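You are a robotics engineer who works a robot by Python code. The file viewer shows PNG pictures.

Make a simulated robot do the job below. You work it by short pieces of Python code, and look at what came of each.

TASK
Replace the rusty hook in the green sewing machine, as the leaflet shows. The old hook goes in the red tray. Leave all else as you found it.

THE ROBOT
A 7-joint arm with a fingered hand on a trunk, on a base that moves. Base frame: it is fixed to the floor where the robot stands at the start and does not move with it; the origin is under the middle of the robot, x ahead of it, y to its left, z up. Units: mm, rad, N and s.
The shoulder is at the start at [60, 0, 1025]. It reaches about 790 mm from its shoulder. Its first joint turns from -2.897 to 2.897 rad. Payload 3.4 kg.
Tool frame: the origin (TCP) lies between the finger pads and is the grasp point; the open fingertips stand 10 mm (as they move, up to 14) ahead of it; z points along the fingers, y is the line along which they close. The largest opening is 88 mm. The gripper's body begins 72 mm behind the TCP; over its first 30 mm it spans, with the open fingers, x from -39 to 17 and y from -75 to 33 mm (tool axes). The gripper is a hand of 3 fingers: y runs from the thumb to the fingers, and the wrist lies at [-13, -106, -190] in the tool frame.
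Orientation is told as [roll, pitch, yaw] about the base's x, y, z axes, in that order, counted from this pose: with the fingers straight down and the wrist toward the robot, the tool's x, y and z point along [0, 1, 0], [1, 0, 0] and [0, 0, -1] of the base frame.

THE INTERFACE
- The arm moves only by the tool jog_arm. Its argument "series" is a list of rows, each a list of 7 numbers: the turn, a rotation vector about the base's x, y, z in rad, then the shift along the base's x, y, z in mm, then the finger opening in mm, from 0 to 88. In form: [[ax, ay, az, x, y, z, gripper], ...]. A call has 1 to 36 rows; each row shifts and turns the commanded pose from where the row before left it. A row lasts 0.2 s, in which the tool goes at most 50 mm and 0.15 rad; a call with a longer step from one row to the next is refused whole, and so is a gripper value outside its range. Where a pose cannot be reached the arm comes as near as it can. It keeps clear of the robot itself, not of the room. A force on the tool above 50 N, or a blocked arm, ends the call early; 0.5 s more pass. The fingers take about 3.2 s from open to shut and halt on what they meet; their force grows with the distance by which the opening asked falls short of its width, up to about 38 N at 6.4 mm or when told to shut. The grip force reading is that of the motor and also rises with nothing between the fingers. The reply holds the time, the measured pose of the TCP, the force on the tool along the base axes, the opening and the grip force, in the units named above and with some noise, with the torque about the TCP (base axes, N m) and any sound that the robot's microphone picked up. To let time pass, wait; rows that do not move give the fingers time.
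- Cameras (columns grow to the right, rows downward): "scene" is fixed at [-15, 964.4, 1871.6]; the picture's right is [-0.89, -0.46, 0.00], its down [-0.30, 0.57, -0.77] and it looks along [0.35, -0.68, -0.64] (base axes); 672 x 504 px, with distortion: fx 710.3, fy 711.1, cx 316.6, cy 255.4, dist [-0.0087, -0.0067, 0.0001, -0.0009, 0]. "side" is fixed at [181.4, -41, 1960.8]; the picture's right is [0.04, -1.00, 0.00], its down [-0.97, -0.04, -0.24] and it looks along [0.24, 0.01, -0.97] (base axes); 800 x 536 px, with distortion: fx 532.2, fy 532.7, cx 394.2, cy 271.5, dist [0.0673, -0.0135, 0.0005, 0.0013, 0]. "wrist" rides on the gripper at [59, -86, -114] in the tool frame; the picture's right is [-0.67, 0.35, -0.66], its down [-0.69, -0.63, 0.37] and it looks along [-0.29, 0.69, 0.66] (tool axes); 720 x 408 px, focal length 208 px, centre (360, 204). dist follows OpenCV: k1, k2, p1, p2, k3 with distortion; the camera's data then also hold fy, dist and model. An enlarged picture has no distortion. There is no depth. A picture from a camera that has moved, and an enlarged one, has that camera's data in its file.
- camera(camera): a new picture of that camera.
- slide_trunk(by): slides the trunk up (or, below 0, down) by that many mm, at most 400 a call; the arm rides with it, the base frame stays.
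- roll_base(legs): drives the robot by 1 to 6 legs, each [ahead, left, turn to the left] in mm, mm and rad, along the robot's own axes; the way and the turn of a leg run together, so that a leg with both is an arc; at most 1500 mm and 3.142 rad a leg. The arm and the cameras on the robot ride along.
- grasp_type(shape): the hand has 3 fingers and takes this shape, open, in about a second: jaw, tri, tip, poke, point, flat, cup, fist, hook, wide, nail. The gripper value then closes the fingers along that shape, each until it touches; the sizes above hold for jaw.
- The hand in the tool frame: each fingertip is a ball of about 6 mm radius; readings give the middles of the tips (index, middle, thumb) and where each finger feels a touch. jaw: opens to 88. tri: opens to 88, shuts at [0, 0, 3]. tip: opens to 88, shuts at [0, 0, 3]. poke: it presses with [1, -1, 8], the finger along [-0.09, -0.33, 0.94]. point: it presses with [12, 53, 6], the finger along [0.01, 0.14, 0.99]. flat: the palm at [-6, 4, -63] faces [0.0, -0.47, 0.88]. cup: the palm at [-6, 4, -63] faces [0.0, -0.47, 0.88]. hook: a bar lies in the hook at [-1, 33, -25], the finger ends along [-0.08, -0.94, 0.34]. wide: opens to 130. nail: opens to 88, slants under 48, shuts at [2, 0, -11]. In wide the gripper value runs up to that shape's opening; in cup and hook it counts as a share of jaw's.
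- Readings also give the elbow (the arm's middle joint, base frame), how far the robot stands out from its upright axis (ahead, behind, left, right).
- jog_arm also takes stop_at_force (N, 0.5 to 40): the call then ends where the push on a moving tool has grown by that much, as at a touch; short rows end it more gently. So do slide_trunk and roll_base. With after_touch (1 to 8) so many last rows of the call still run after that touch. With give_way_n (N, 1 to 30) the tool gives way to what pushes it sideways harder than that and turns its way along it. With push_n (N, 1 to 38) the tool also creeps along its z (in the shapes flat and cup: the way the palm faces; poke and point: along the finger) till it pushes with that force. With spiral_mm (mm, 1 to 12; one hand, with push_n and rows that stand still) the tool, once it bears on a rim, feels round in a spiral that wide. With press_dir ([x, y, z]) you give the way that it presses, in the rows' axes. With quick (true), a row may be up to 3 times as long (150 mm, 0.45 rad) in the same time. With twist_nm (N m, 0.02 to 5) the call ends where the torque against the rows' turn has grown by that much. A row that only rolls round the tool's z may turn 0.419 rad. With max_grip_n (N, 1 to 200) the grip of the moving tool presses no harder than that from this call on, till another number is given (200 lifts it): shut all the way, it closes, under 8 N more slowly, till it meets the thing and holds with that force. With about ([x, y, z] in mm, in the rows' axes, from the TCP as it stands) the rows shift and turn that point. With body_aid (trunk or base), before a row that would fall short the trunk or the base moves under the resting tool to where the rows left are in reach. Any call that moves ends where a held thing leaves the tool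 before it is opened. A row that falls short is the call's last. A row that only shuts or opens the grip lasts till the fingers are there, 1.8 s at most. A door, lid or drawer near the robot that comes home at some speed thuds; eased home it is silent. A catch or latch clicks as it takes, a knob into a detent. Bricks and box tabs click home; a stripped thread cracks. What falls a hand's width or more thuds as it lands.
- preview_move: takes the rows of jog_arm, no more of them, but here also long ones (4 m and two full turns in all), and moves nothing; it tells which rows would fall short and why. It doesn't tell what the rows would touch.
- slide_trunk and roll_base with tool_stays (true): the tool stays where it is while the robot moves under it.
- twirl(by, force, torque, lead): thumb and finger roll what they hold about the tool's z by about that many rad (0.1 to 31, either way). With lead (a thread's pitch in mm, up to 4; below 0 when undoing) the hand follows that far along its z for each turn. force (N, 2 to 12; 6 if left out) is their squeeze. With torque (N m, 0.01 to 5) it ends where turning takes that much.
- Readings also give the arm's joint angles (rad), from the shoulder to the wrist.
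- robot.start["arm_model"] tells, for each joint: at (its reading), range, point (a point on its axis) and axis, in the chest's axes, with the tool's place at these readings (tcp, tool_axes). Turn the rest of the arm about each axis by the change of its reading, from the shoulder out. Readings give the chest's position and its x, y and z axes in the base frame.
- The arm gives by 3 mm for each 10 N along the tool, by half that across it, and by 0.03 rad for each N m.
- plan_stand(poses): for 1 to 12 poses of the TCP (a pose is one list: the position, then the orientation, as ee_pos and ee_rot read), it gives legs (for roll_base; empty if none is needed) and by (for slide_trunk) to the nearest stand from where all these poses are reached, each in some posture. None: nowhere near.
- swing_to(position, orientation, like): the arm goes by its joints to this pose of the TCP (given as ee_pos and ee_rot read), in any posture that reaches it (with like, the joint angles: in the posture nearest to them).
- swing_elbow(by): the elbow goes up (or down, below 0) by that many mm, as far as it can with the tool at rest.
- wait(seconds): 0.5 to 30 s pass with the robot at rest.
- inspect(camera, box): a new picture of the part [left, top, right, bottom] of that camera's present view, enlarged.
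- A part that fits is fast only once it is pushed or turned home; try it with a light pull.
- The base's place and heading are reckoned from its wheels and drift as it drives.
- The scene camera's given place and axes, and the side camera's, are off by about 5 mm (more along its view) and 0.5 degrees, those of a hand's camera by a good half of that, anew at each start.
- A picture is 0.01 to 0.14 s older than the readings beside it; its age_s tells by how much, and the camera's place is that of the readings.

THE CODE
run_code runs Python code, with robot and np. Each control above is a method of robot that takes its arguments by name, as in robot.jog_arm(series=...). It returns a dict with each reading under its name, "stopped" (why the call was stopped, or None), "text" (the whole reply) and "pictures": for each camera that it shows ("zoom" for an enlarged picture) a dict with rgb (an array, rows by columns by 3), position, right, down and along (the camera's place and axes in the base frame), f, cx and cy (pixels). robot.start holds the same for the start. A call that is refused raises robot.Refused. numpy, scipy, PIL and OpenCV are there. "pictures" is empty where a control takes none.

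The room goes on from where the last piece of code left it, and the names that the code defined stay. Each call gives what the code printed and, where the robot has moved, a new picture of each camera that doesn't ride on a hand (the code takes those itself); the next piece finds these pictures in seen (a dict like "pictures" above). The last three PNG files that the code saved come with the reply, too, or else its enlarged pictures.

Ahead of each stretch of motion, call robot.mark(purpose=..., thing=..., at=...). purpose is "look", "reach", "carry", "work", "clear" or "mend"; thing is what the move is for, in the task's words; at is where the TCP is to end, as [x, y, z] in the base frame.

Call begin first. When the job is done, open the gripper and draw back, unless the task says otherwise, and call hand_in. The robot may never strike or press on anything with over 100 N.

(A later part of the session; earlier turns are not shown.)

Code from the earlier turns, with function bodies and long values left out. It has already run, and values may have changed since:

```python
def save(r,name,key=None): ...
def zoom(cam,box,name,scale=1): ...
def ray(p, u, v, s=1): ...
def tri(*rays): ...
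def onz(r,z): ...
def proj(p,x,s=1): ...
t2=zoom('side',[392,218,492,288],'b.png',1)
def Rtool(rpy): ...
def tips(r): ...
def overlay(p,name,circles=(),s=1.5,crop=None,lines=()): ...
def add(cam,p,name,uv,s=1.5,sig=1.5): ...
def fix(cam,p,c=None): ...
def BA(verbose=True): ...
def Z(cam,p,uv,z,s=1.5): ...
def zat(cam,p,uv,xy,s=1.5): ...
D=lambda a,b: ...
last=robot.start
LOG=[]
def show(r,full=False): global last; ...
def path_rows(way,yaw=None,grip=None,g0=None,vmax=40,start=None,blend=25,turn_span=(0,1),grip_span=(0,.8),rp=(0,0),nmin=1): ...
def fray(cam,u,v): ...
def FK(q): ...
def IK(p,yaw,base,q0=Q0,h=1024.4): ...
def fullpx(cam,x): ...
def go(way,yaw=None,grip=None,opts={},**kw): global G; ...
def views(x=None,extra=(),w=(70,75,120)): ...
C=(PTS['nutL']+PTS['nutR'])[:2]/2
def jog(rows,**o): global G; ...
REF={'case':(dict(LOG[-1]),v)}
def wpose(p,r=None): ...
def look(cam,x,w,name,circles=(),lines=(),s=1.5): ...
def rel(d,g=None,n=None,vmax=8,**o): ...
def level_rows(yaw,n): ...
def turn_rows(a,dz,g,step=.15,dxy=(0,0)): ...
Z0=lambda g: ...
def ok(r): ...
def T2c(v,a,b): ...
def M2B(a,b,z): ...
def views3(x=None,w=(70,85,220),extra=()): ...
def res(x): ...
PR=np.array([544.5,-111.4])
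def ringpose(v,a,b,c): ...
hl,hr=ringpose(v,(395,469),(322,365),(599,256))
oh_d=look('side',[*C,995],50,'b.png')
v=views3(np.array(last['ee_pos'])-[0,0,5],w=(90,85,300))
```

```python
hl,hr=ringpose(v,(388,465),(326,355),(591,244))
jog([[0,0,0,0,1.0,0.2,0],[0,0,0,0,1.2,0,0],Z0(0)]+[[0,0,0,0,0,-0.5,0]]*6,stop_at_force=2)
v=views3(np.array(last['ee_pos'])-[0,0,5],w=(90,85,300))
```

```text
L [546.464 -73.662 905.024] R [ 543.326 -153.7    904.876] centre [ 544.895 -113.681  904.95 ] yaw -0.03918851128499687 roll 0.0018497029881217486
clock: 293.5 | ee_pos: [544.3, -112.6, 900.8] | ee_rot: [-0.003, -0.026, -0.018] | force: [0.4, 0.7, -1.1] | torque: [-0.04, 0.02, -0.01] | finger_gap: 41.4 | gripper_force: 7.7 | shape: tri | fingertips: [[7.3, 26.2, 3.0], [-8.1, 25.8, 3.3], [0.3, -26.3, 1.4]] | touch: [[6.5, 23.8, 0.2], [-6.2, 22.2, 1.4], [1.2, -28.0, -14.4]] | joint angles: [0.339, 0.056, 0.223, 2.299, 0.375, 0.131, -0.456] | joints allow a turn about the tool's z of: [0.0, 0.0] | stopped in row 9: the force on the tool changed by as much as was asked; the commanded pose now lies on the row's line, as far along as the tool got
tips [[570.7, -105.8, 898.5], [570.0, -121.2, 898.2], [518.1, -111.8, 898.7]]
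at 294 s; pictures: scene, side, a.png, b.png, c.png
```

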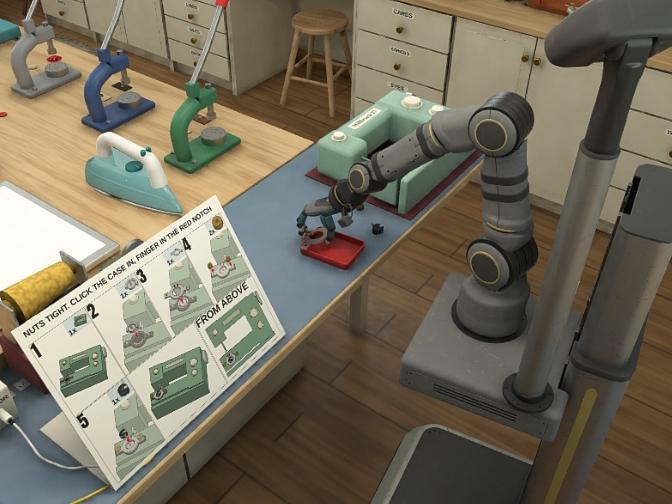

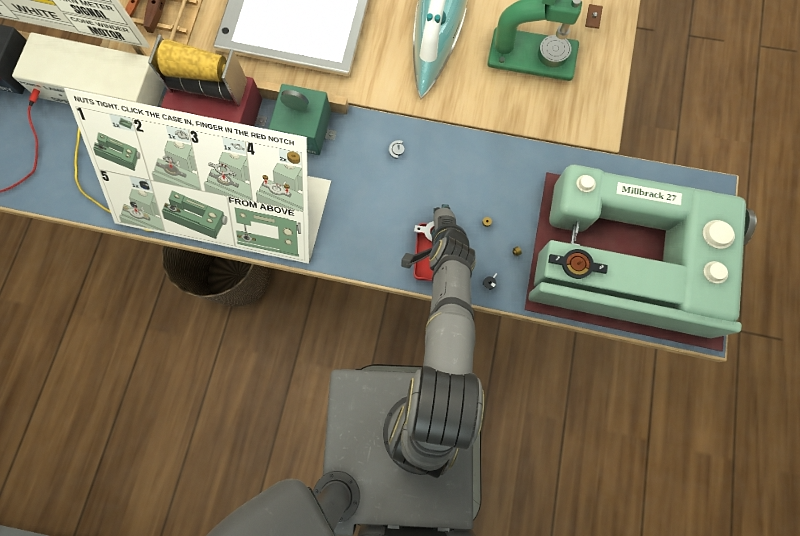

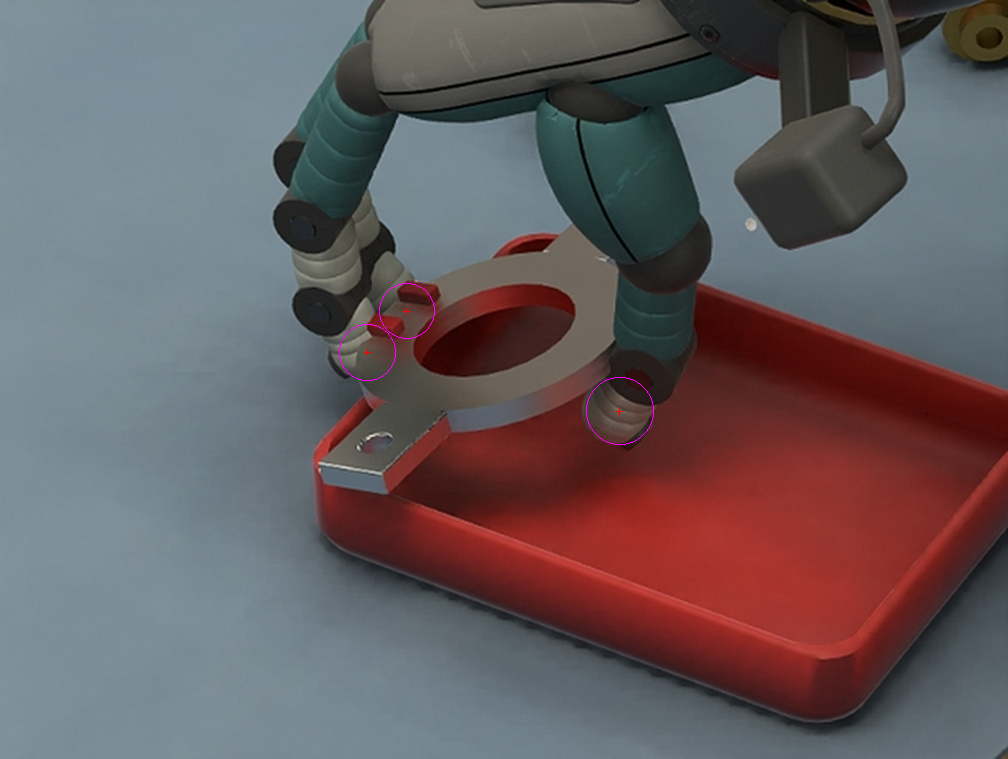

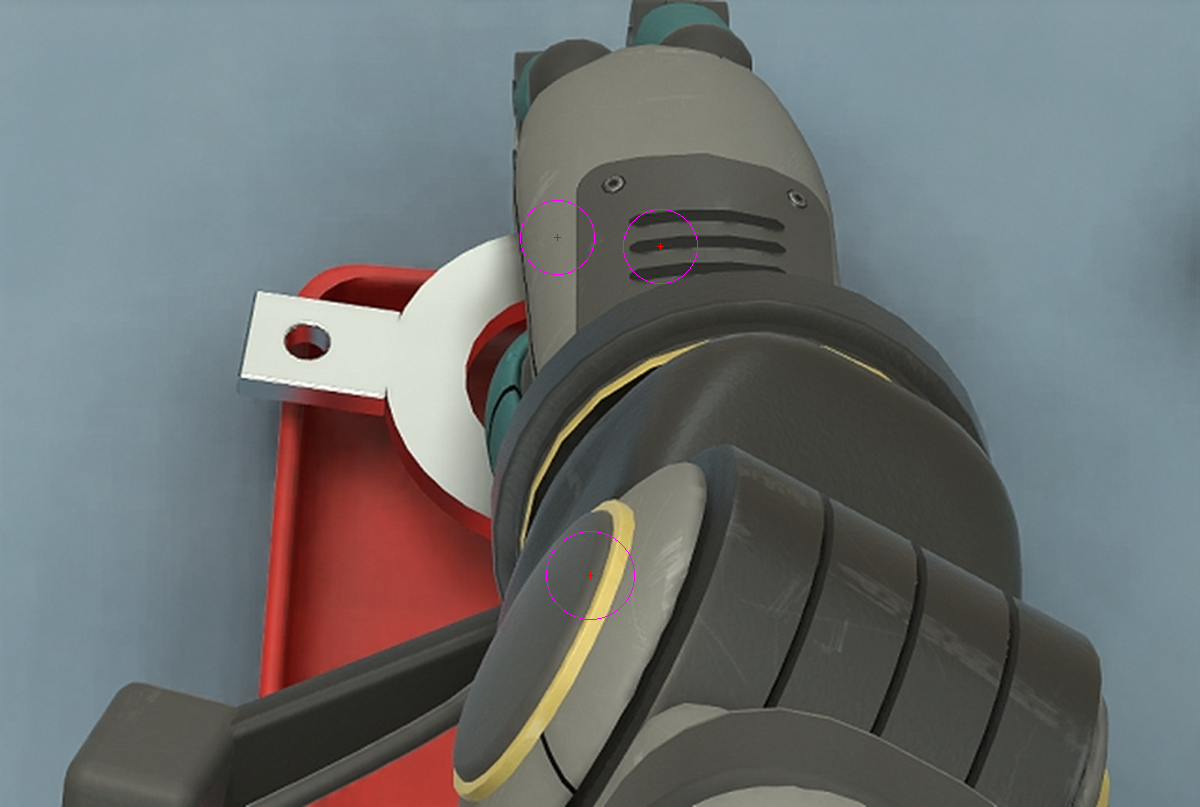

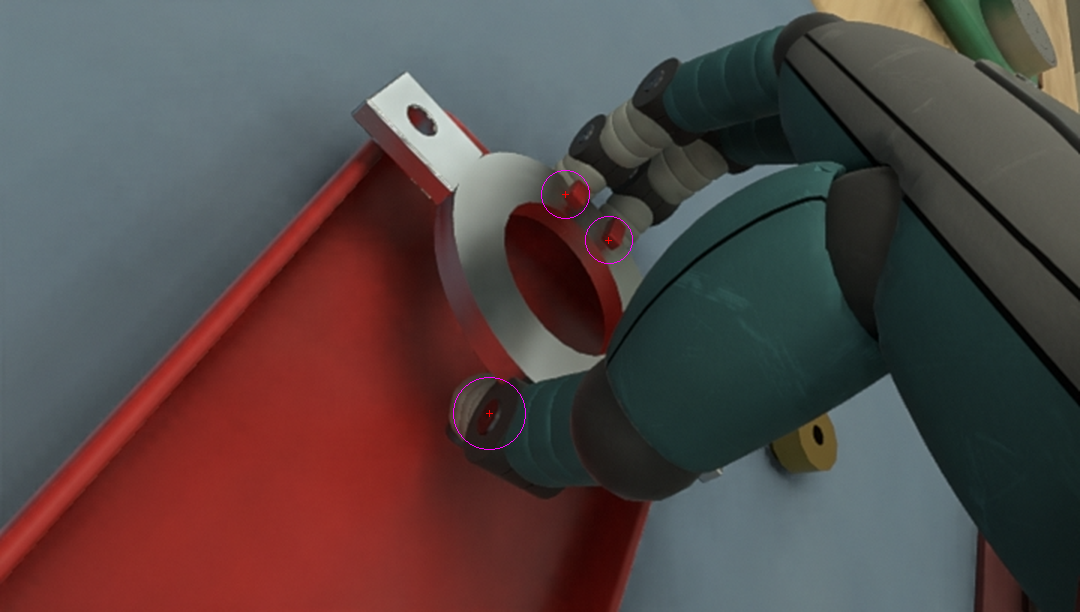

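```python
hl=T2c(v,(375,442),(307,341));print(hl)
print(T2c(v,(320,464),(258,291)),T2c(v,(383,474),(241,374)),T2c(v,(445,411),(387,391)))
wr=fix('wrist',v[2]);print('centre',tri(ray(fix('scene',v[0]),494,330,1.5),ray(wr,563,279,1.5)), 'Lhole via wrist',tri(ray(fix('scene',v[0]),375,442,1.5),ray(wr,423,120,1.5)))
print('tray far edge now',Z('side',v[1],(380,266),899),'left',Z('side',v[1],(270,550),899),' before',Z('side',t2,(280,43),899,1),Z('side',t2,(203,220),899,1))
```

```text
(array([548.71 , -68.549, 910.822]), [0.1728449916446506, 0.17284499164474598])
(array([557.031, -61.205, 907.714]), [0.06228294038606028, 0.06228294038598821]) (array([542.271, -59.077, 912.422]), [0.1880124836356256, 0.18801248363539114]) (array([540.237, -80.51 , 913.204]), [0.23131785869652668, 0.23131785869667515])
centre (array([ 543.063, -107.894,  911.46 ]), [1.0271341952288535, 1.0271341952290027]) Lhole via wrist (array([548.393, -68.274, 910.619]), [0.5648410163138, 0.5648410163136017])
tray far edge now [564.892 -79.406 899.   ] left [519.897 -64.515 899.   ]  before [564.452 -84.458 899.   ] [512.794 -65.047 899.   ]
at 294 s; pictures: none, as the robot has not moved
```

```python
jog([[0,0,.025,0,-1.2,0,0],[0,0,.025,0,-1.2,0,0],Z0(0)]+[Z0(g) for g in (43,46,49,52,55,58,62,66)])
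v=views3(np.array(last['ee_pos'])-[0,0,5],w=(90,85,300))
```

```text
clock: 297.4 | ee_pos: [545.7, -116.3, 903.0] | ee_rot: [-0.004, -0.024, 0.033] | force: [-0.8, 1.4, -0.2] | mean force: [0.08, -0.02, -0.27] | torque: [0.03, 0.02, -0.02] | finger_gap: 64.7 | gripper_force: 0.1 | shape: tri | fingertips: [[7.7, 38.5, 2.8], [-7.0, 39.0, 4.0], [-0.2, -38.1, 2.0]] | joint angles: [0.438, 0.059, 0.298, 2.293, 0.614, 0.159, -0.759] | joints allow a turn about the tool's z of: [0.0, 0.0]
tips [[584.0, -107.3, 901.1], [585.0, -122.0, 900.0], [507.7, -117.8, 900.1]]
at 297 s; pictures: scene, side, a.png, b.png, c.png
```

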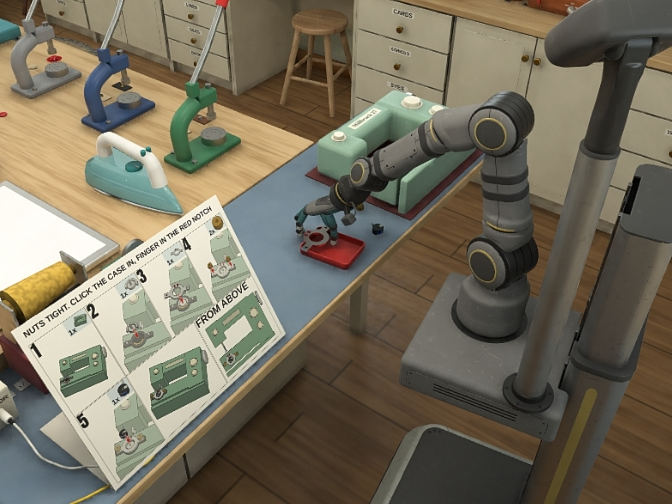

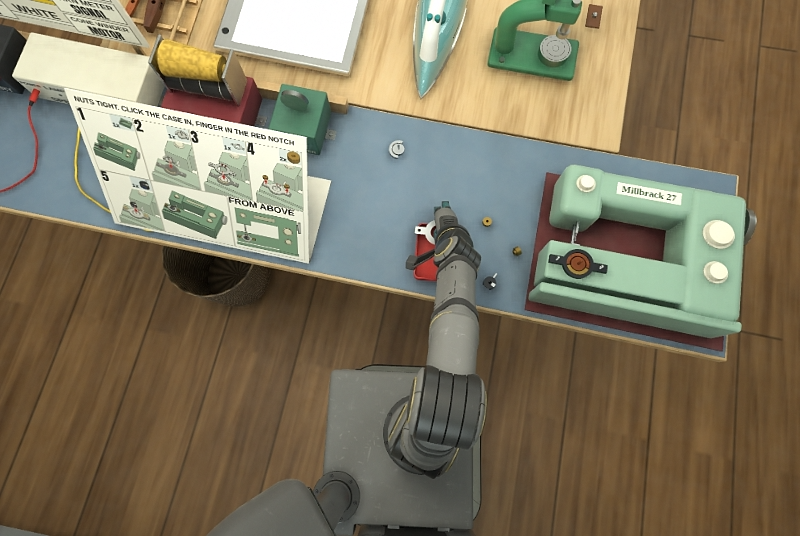

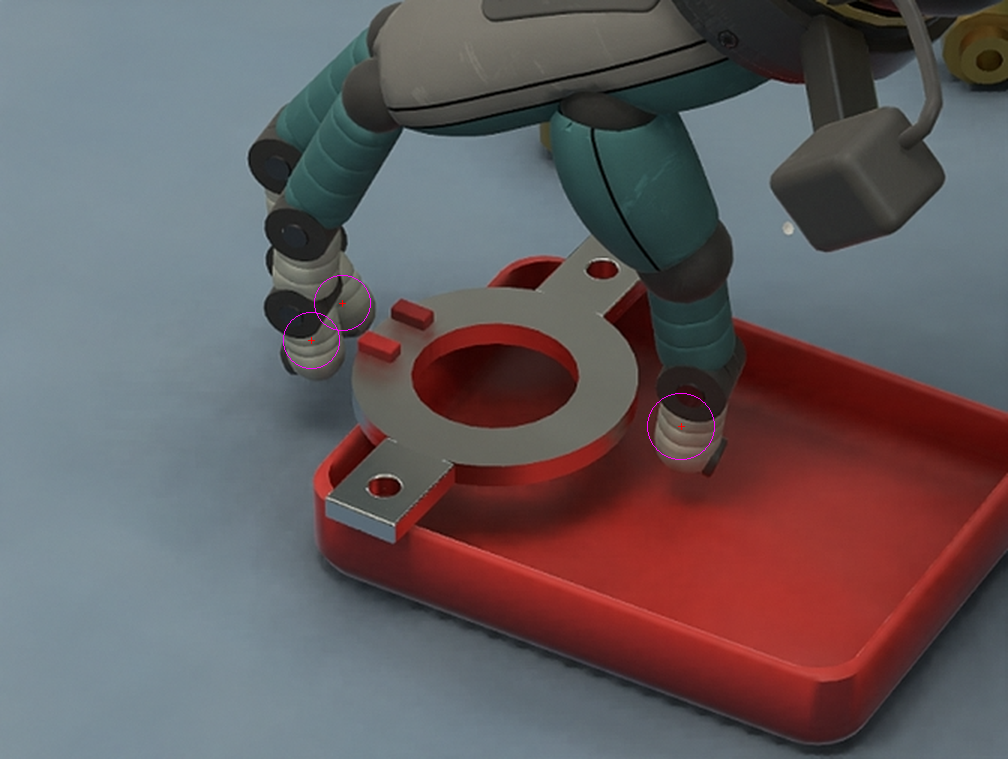

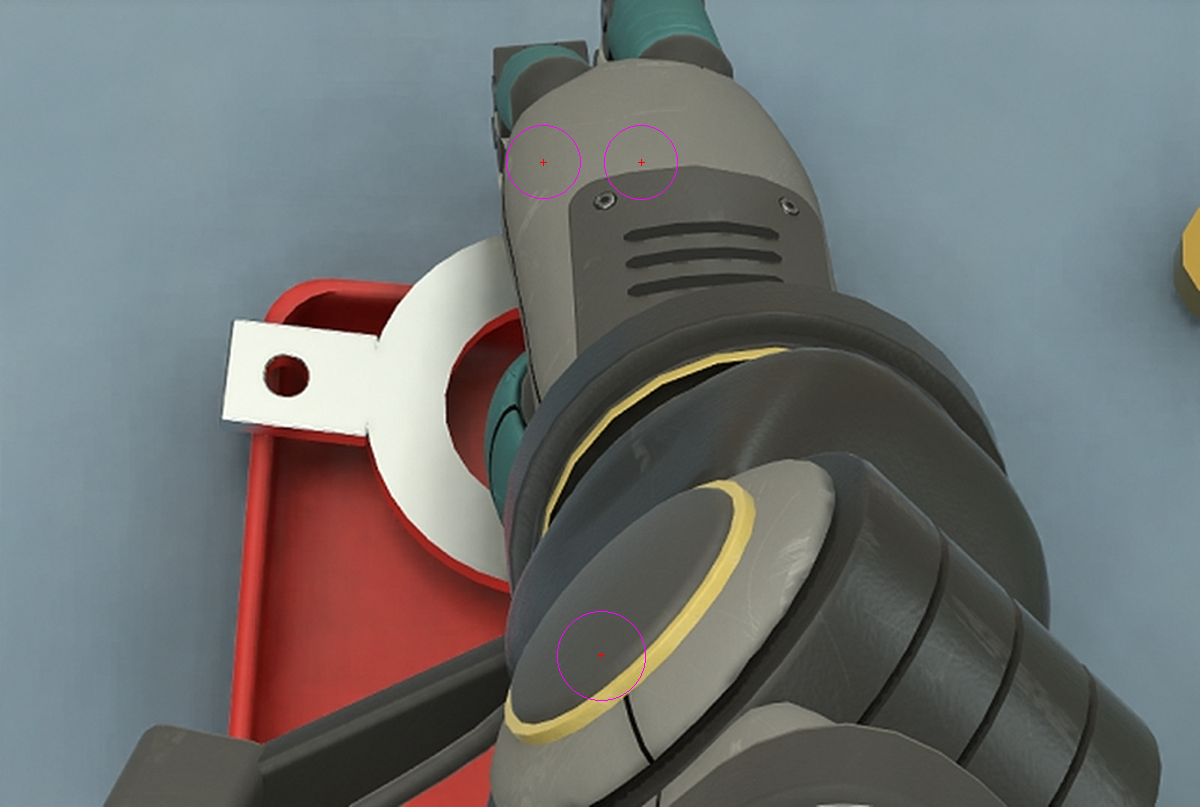

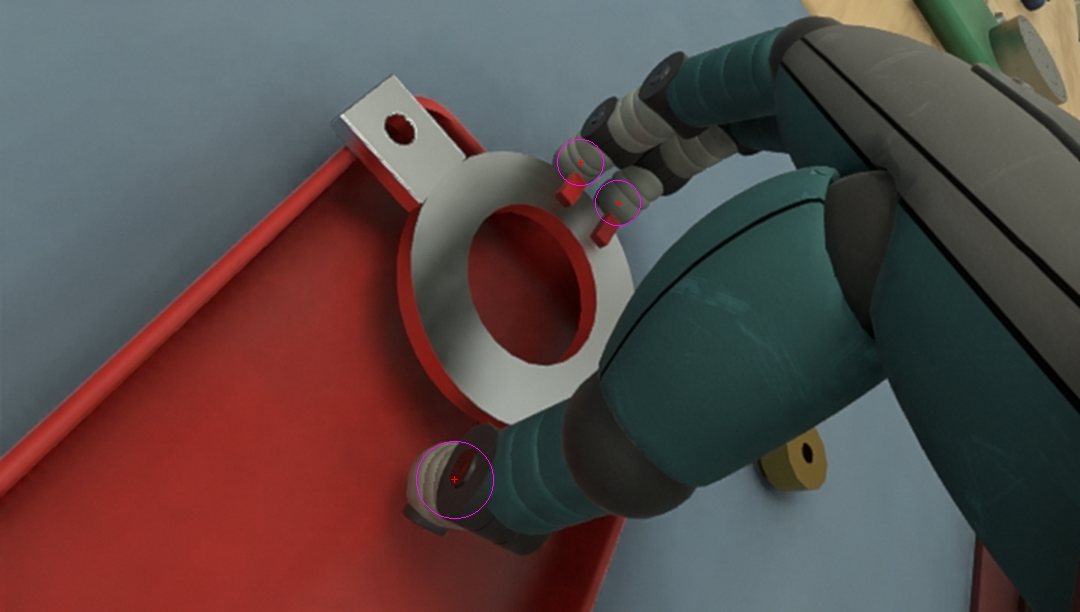

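```python
RL,RR=ringpose(v,(385,485),(286,375),(602,268))
PIN=Z('side',oh_d,(662,362),1010.5);print(PIN)
robot.mark(purpose='reach',thing='rusty hook',at=[float(PIN[0]),float(PIN[1]),1005])
YH=-0.62
p=last['ee_pos']
ok(go([[p[0],p[1],1055],[PIN[0],PIN[1],1055],[PIN[0],PIN[1],1024]],YH,22,blend=55,turn_span=(.2,.9),grip_span=(.25,.85),vmax=36))
v=views3([*C,1005],w=(70,85,180),extra=[(PIN,1)])
```

```text
L [547.458 -69.913 905.307] R [ 541.224 -149.77   905.199] centre [ 544.341 -109.841  905.253] yaw -0.07790990312814502 roll 0.001347453648727992
[ 463.581 -365.666 1010.5  ]
clock: 301.6 | ee_pos: [462.5, -366.2, 1023.2] | ee_rot: [0.004, -0.002, -0.622] | force: [-1.1, 0.0, -0.5] | torque: [0.01, 0.01, -0.03] | finger_gap: 22.8 | gripper_force: 0.1 | shape: tri | fingertips: [[6.5, 17.3, 2.8], [-6.7, 17.9, 3.2], [-0.1, -18.3, 2.3]] | joint angles: [0.737, -0.07, -0.047, 1.991, 0.176, 0.586, -0.278] | joints allow a turn about the tool's z of: [2.443, -2.269]
tips [[480.4, -371.0, 1020.5], [473.2, -382.1, 1020.0], [447.6, -355.6, 1020.9]]
at 302 s; pictures: scene, side, a.png, b.png, c.png
```

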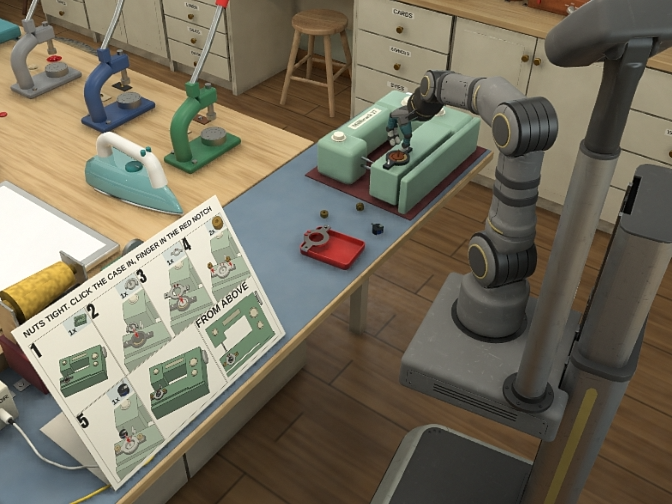

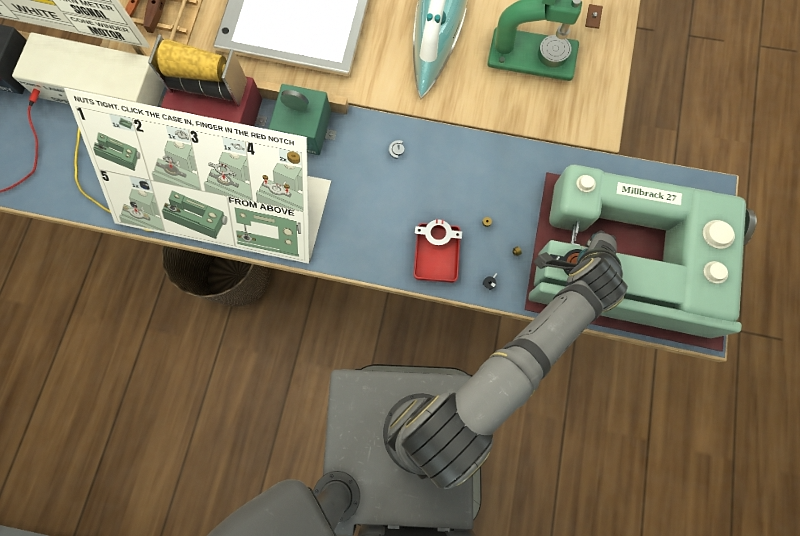

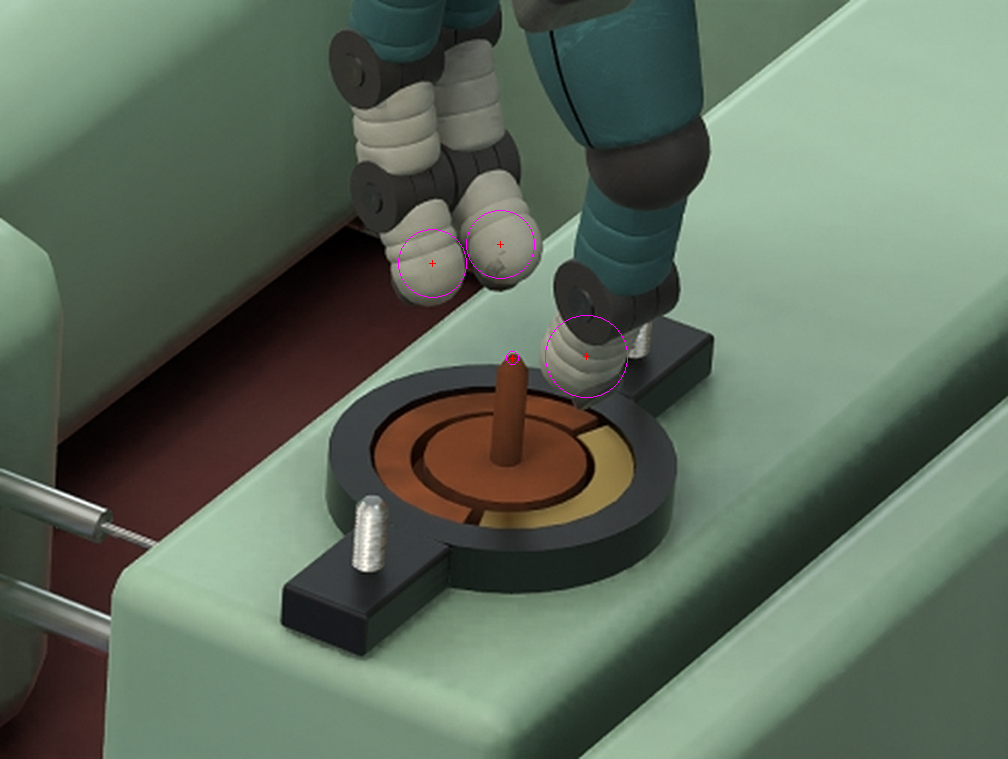

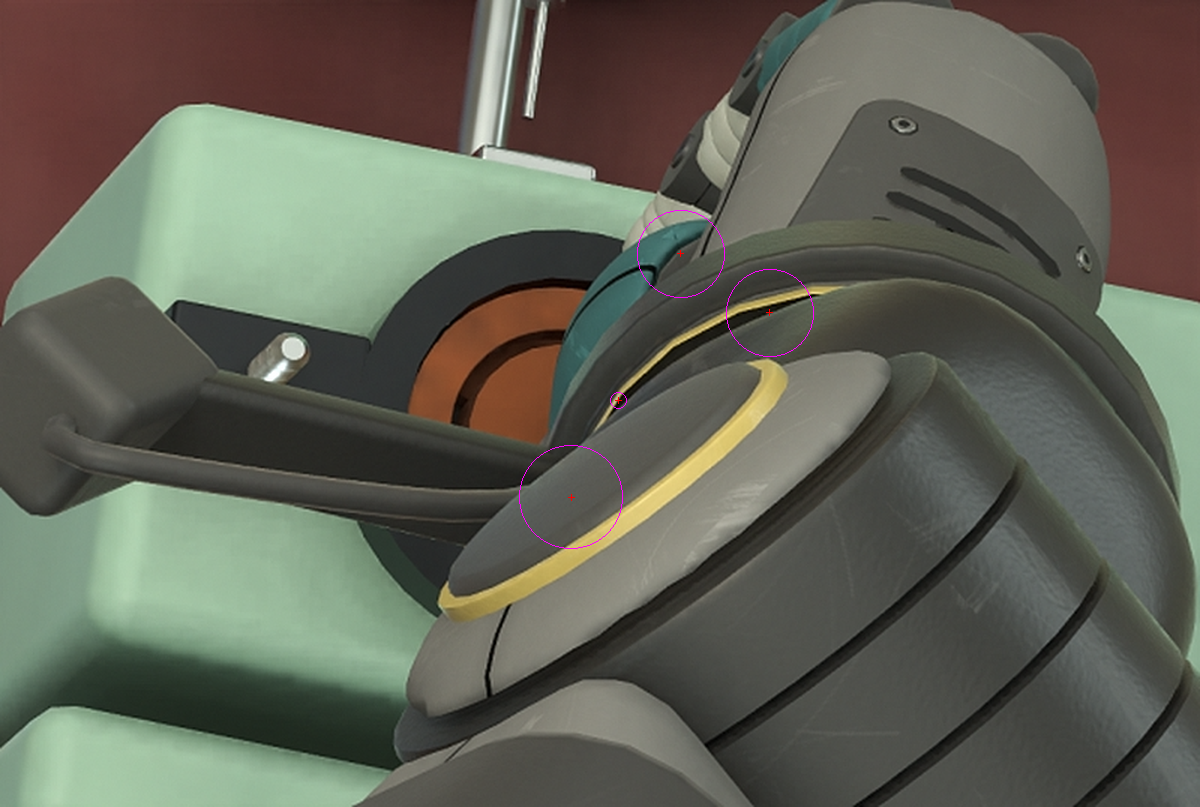

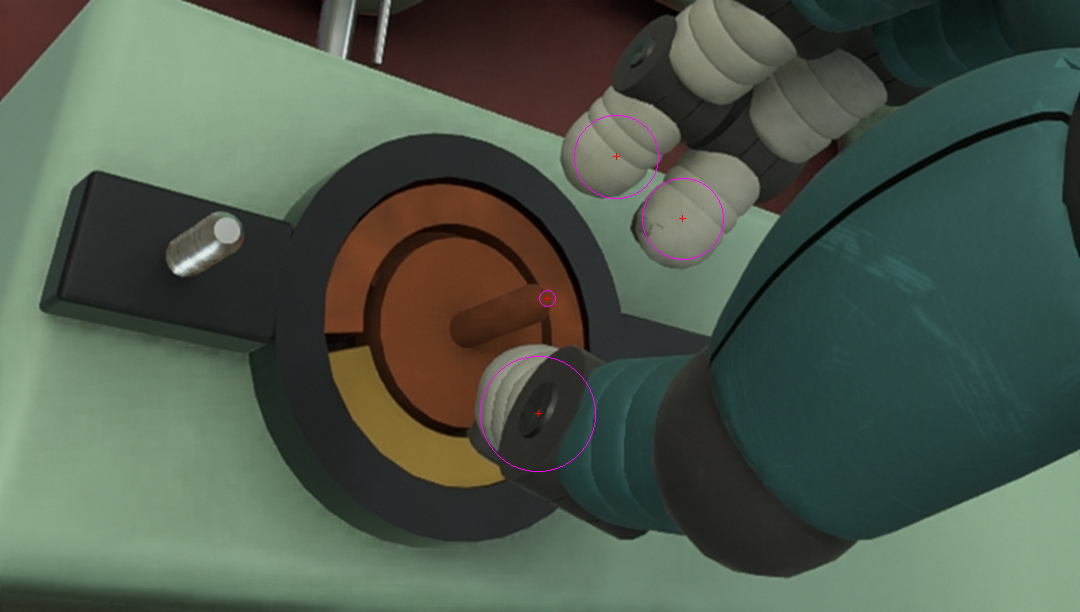

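```python
REF['hook_above']=(dict(LOG[-1]),v)
ok(rel([-1.0,1.0,-18.0],16,stop_at_force=4))
jog([Z0(0),Z0(0),Z0(0)],max_grip_n=6)
v=views3([*C,1000],w=(70,85,180),extra=[(PIN,1)])
```

```text
clock: 303.0 | ee_pos: [461.9, -364.2, 1006.1] | ee_rot: [0.004, -0.002, -0.622] | force: [0.8, 0.0, 0.6] | torque: [0.03, -0.02, 0.0] | finger_gap: 15.6 | gripper_force: 0.0 | shape: tri | fingertips: [[6.7, 14.1, 3.7], [-7.7, 14.4, 3.8], [0.2, -14.5, 2.3]] | joint angles: [0.731, -0.059, -0.051, 2.037, 0.192, 0.531, -0.295] | joints allow a turn about the tool's z of: [0.0, -2.269]
clock: 304.2 | ee_pos: [460.6, -363.5, 1006.5] | ee_rot: [0.004, -0.002, -0.622] | force: [-1.6, 0.7, 0.3] | mean force: [-0.55, 0.27, 0.08] | torque: [0.02, 0.02, 0.0] | finger_gap: 0.0 | gripper_force: 5.7 | shape: tri | fingertips: [[7.1, 1.5, 2.0], [-7.5, 0.9, 3.6], [0.8, -3.2, 1.4]] | touch: [[2.9, 4.8, -1.4], -, [-2.1, 0.5, 2.0]] | joint angles: [0.733, -0.059, -0.052, 2.037, 0.194, 0.532, -0.298] | joints allow a turn about the tool's z of: [0.0, -2.269]
tips [[466.0, -358.6, 1004.5], [457.0, -370.1, 1002.9], [458.5, -361.0, 1005.1]]
at 304 s; pictures: scene, side, a.png, b.png, c.png
```

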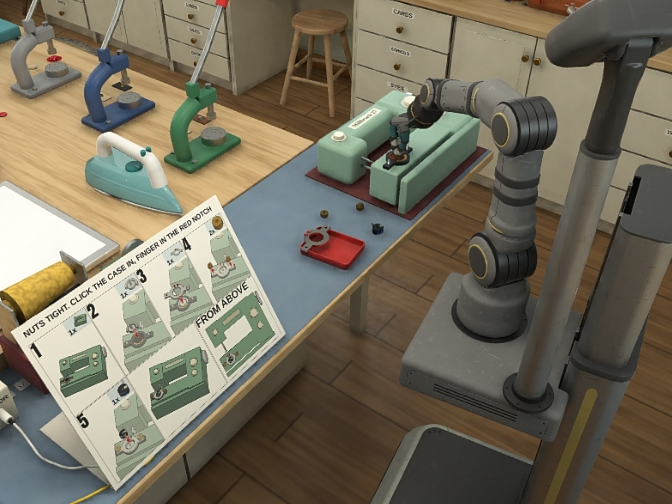

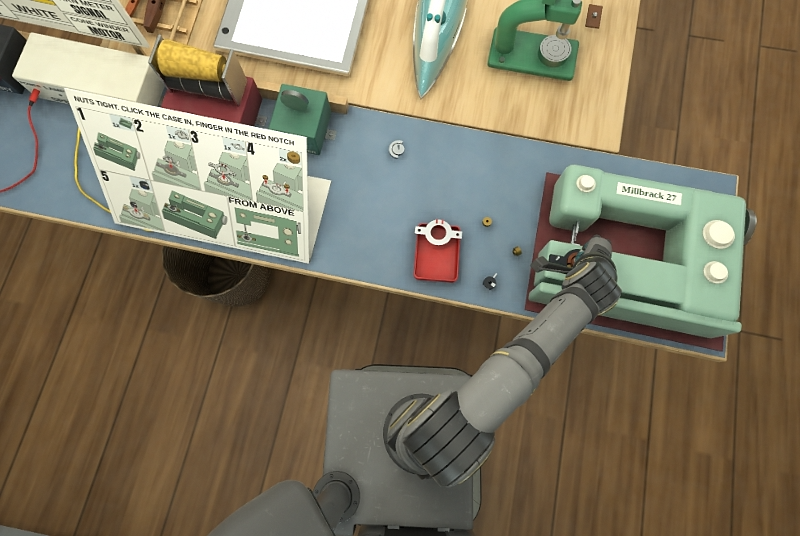

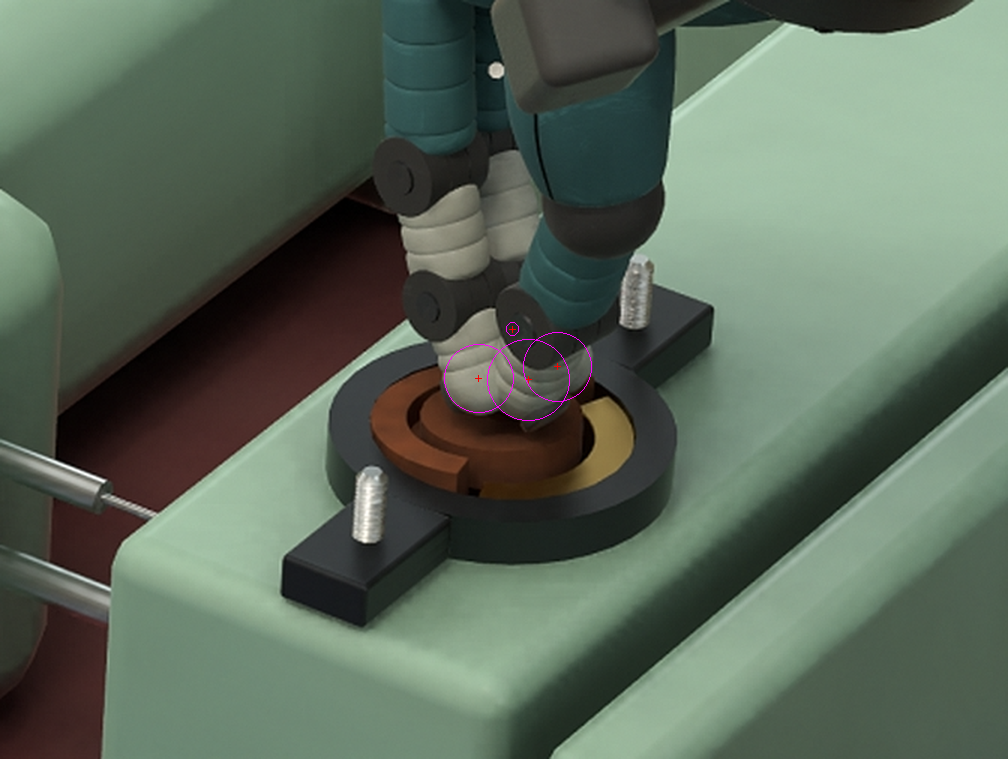

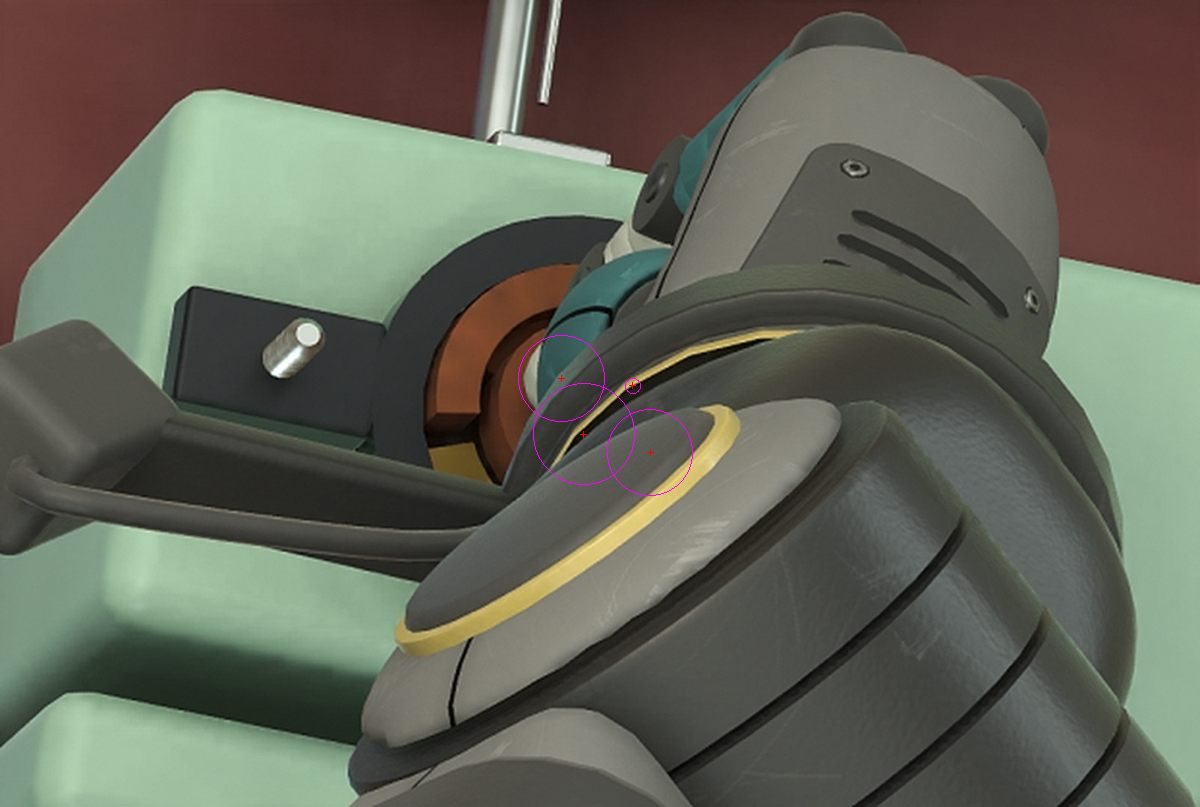

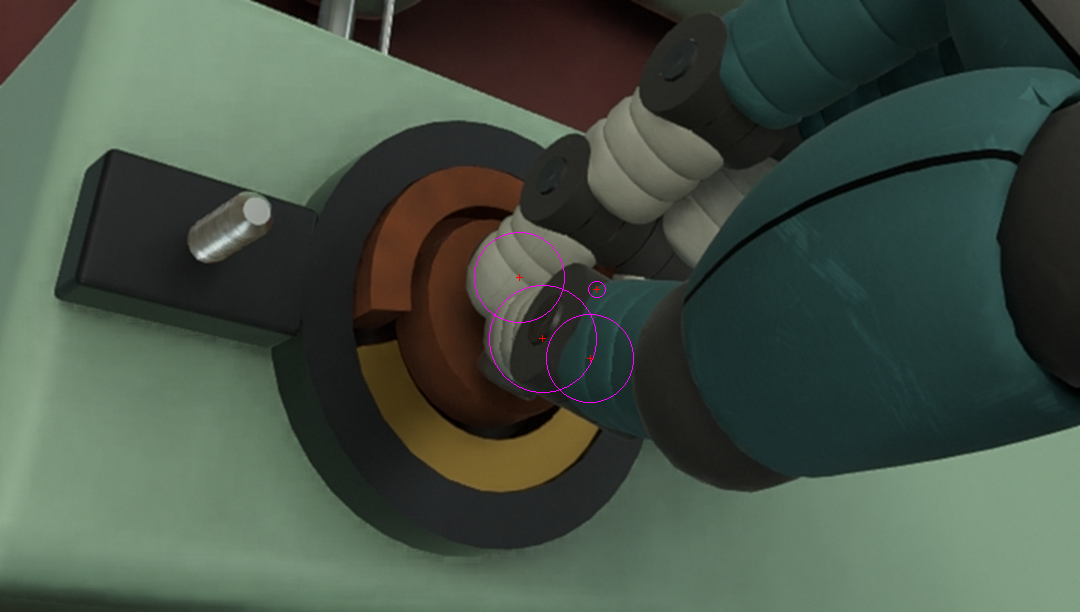

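```python
robot.mark(purpose='mend',thing='rusty hook',at=[float(PIN[0]),float(PIN[1]),1005])
jog([Z0(18),[0,0,0,0,0,5,24],[0,0,0,0,0,7,30]])
show(robot.grasp_type(shape='tip'));G=88
ok(go([[PIN[0],PIN[1],1005]],YH,16,vmax=2.5,grip_span=(0,.9),opts=dict(stop_at_force=4)))
v=views([*C,1000],w=(70,85,180),extra=[(PIN,1)])
```

```text
clock: 305.9 | ee_pos: [463.5, -364.8, 1017.0] | ee_rot: [0.004, -0.002, -0.622] | force: [-0.1, 0.5, 0.2] | torque: [-0.03, 0.03, 0.03] | finger_gap: 29.2 | gripper_force: 0.0 | shape: tri | fingertips: [[7.0, 21.5, 3.0], [-7.2, 20.6, 3.3], [0.1, -20.5, 2.1]] | joint angles: [0.731, -0.068, -0.051, 2.009, 0.18, 0.567, -0.279] | joints allow a turn about the tool's z of: [2.443, -2.269]
clock: 306.8 | ee_pos: [463.5, -364.9, 1017.1] | ee_rot: [0.004, -0.002, -0.622] | force: [0.3, -0.1, -0.8] | torque: [-0.01, 0.01, 0.0] | finger_gap: 81.1 | gripper_force: 0.2 | shape: tip | fingertips: [[0.5, 48.1, 1.9], [-8.5, -3.6, -37.1], [0.2, -49.3, 2.0]] | joint angles: [0.731, -0.068, -0.051, 2.009, 0.18, 0.567, -0.279]
clock: 309.0 | ee_pos: [461.5, -364.0, 1006.6] | ee_rot: [-0.004, 0.002, -0.621] | force: [-0.2, -0.4, 0.6] | torque: [0.02, -0.01, -0.04] | finger_gap: 18.1 | gripper_force: 4.4 | shape: tip | fingertips: [[0.0, 13.7, 3.2], [-8.0, -3.1, -39.8], [0.1, -15.5, 2.2]] | joint angles: [0.73, -0.056, -0.051, 2.03, 0.175, 0.538, -0.283] | joints allow a turn about the tool's z of: [0.0, -2.269]
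at 309 s; pictures: scene, side, a.png, b.png, c.png
```

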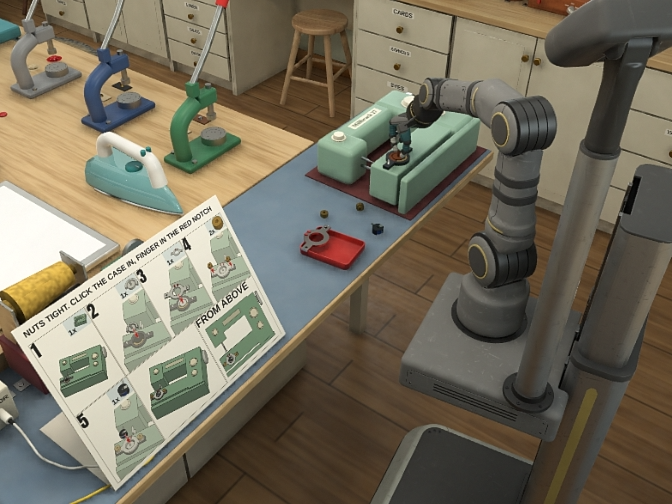

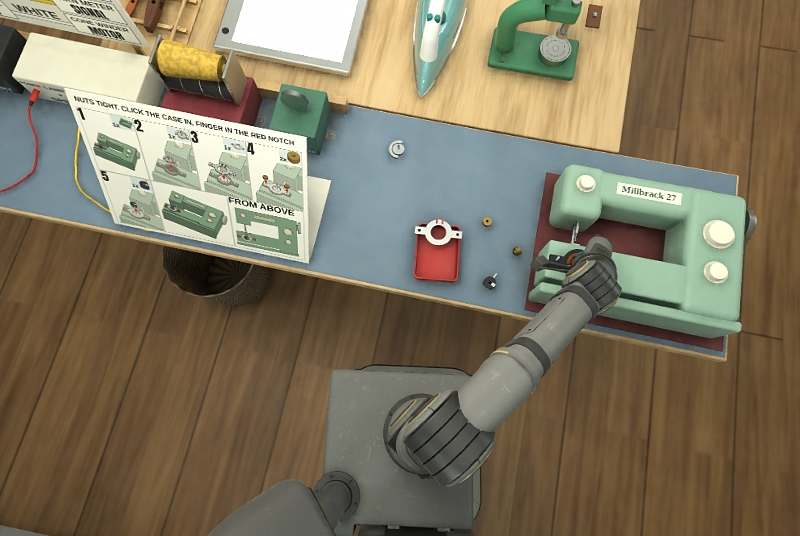

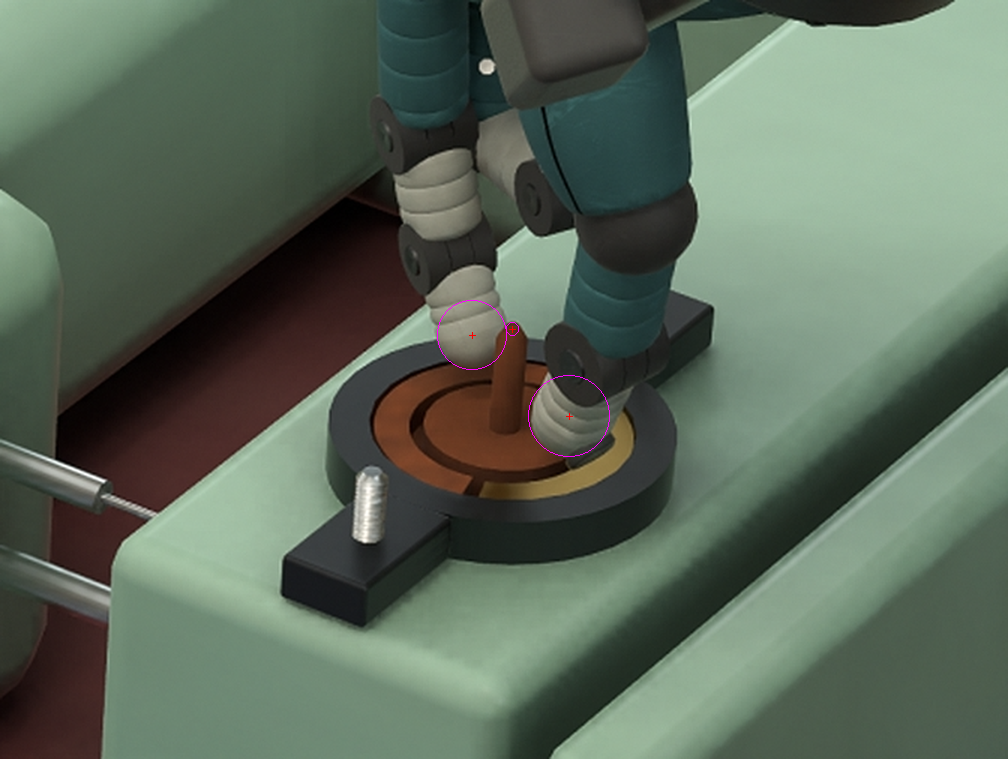

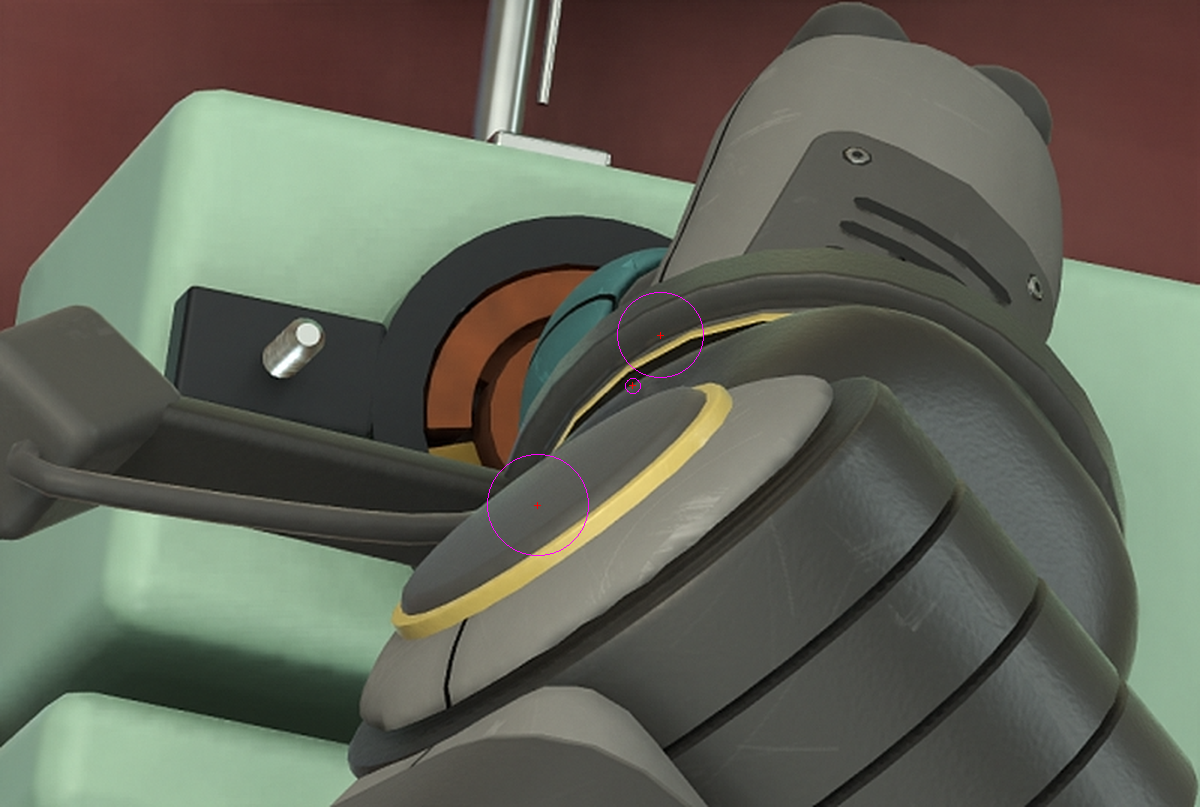

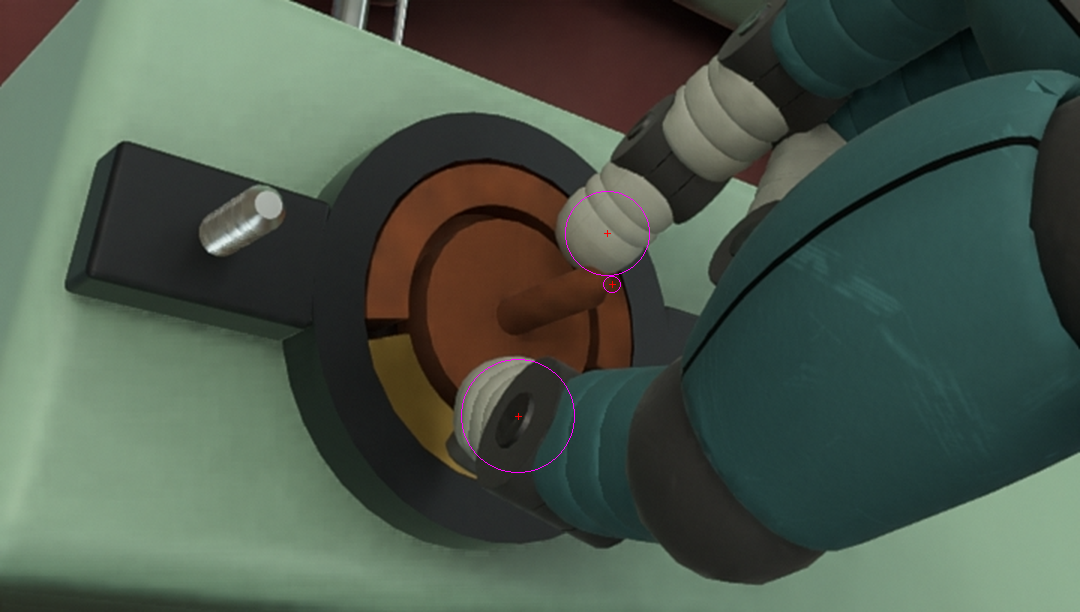

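```python
jog([[0,0,0,1.0,-.9,-.9,16],[0,0,0,1.0,-.9,-.9,16],Z0(16),Z0(1.0),Z0(1.0),Z0(1.0)],max_grip_n=6)
v=views([*C,1000],w=(70,85,180),extra=[(PIN,1)])
```

```text
clock: 311.5 | ee_pos: [463.7, -365.7, 1004.4] | ee_rot: [-0.004, 0.002, -0.621] | force: [0.4, 0.7, 0.0] | mean force: [0.01, 0.07, 0.02] | torque: [0.05, 0.02, 0.0] | finger_gap: 1.1 | gripper_force: 3.3 | shape: tip | fingertips: [[0.7, 6.0, 3.8], [-8.1, -2.3, -46.0], [0.0, -7.6, 2.7]] | touch: [[0.0, 2.1, 5.0], -, [-0.4, -2.3, 1.6]] | joint angles: [0.728, -0.049, -0.049, 2.03, 0.175, 0.531, -0.281] | joints allow a turn about the tool's z of: [0.0, -2.269]
at 312 s; pictures: scene, side, a.png, b.png, c.png
```

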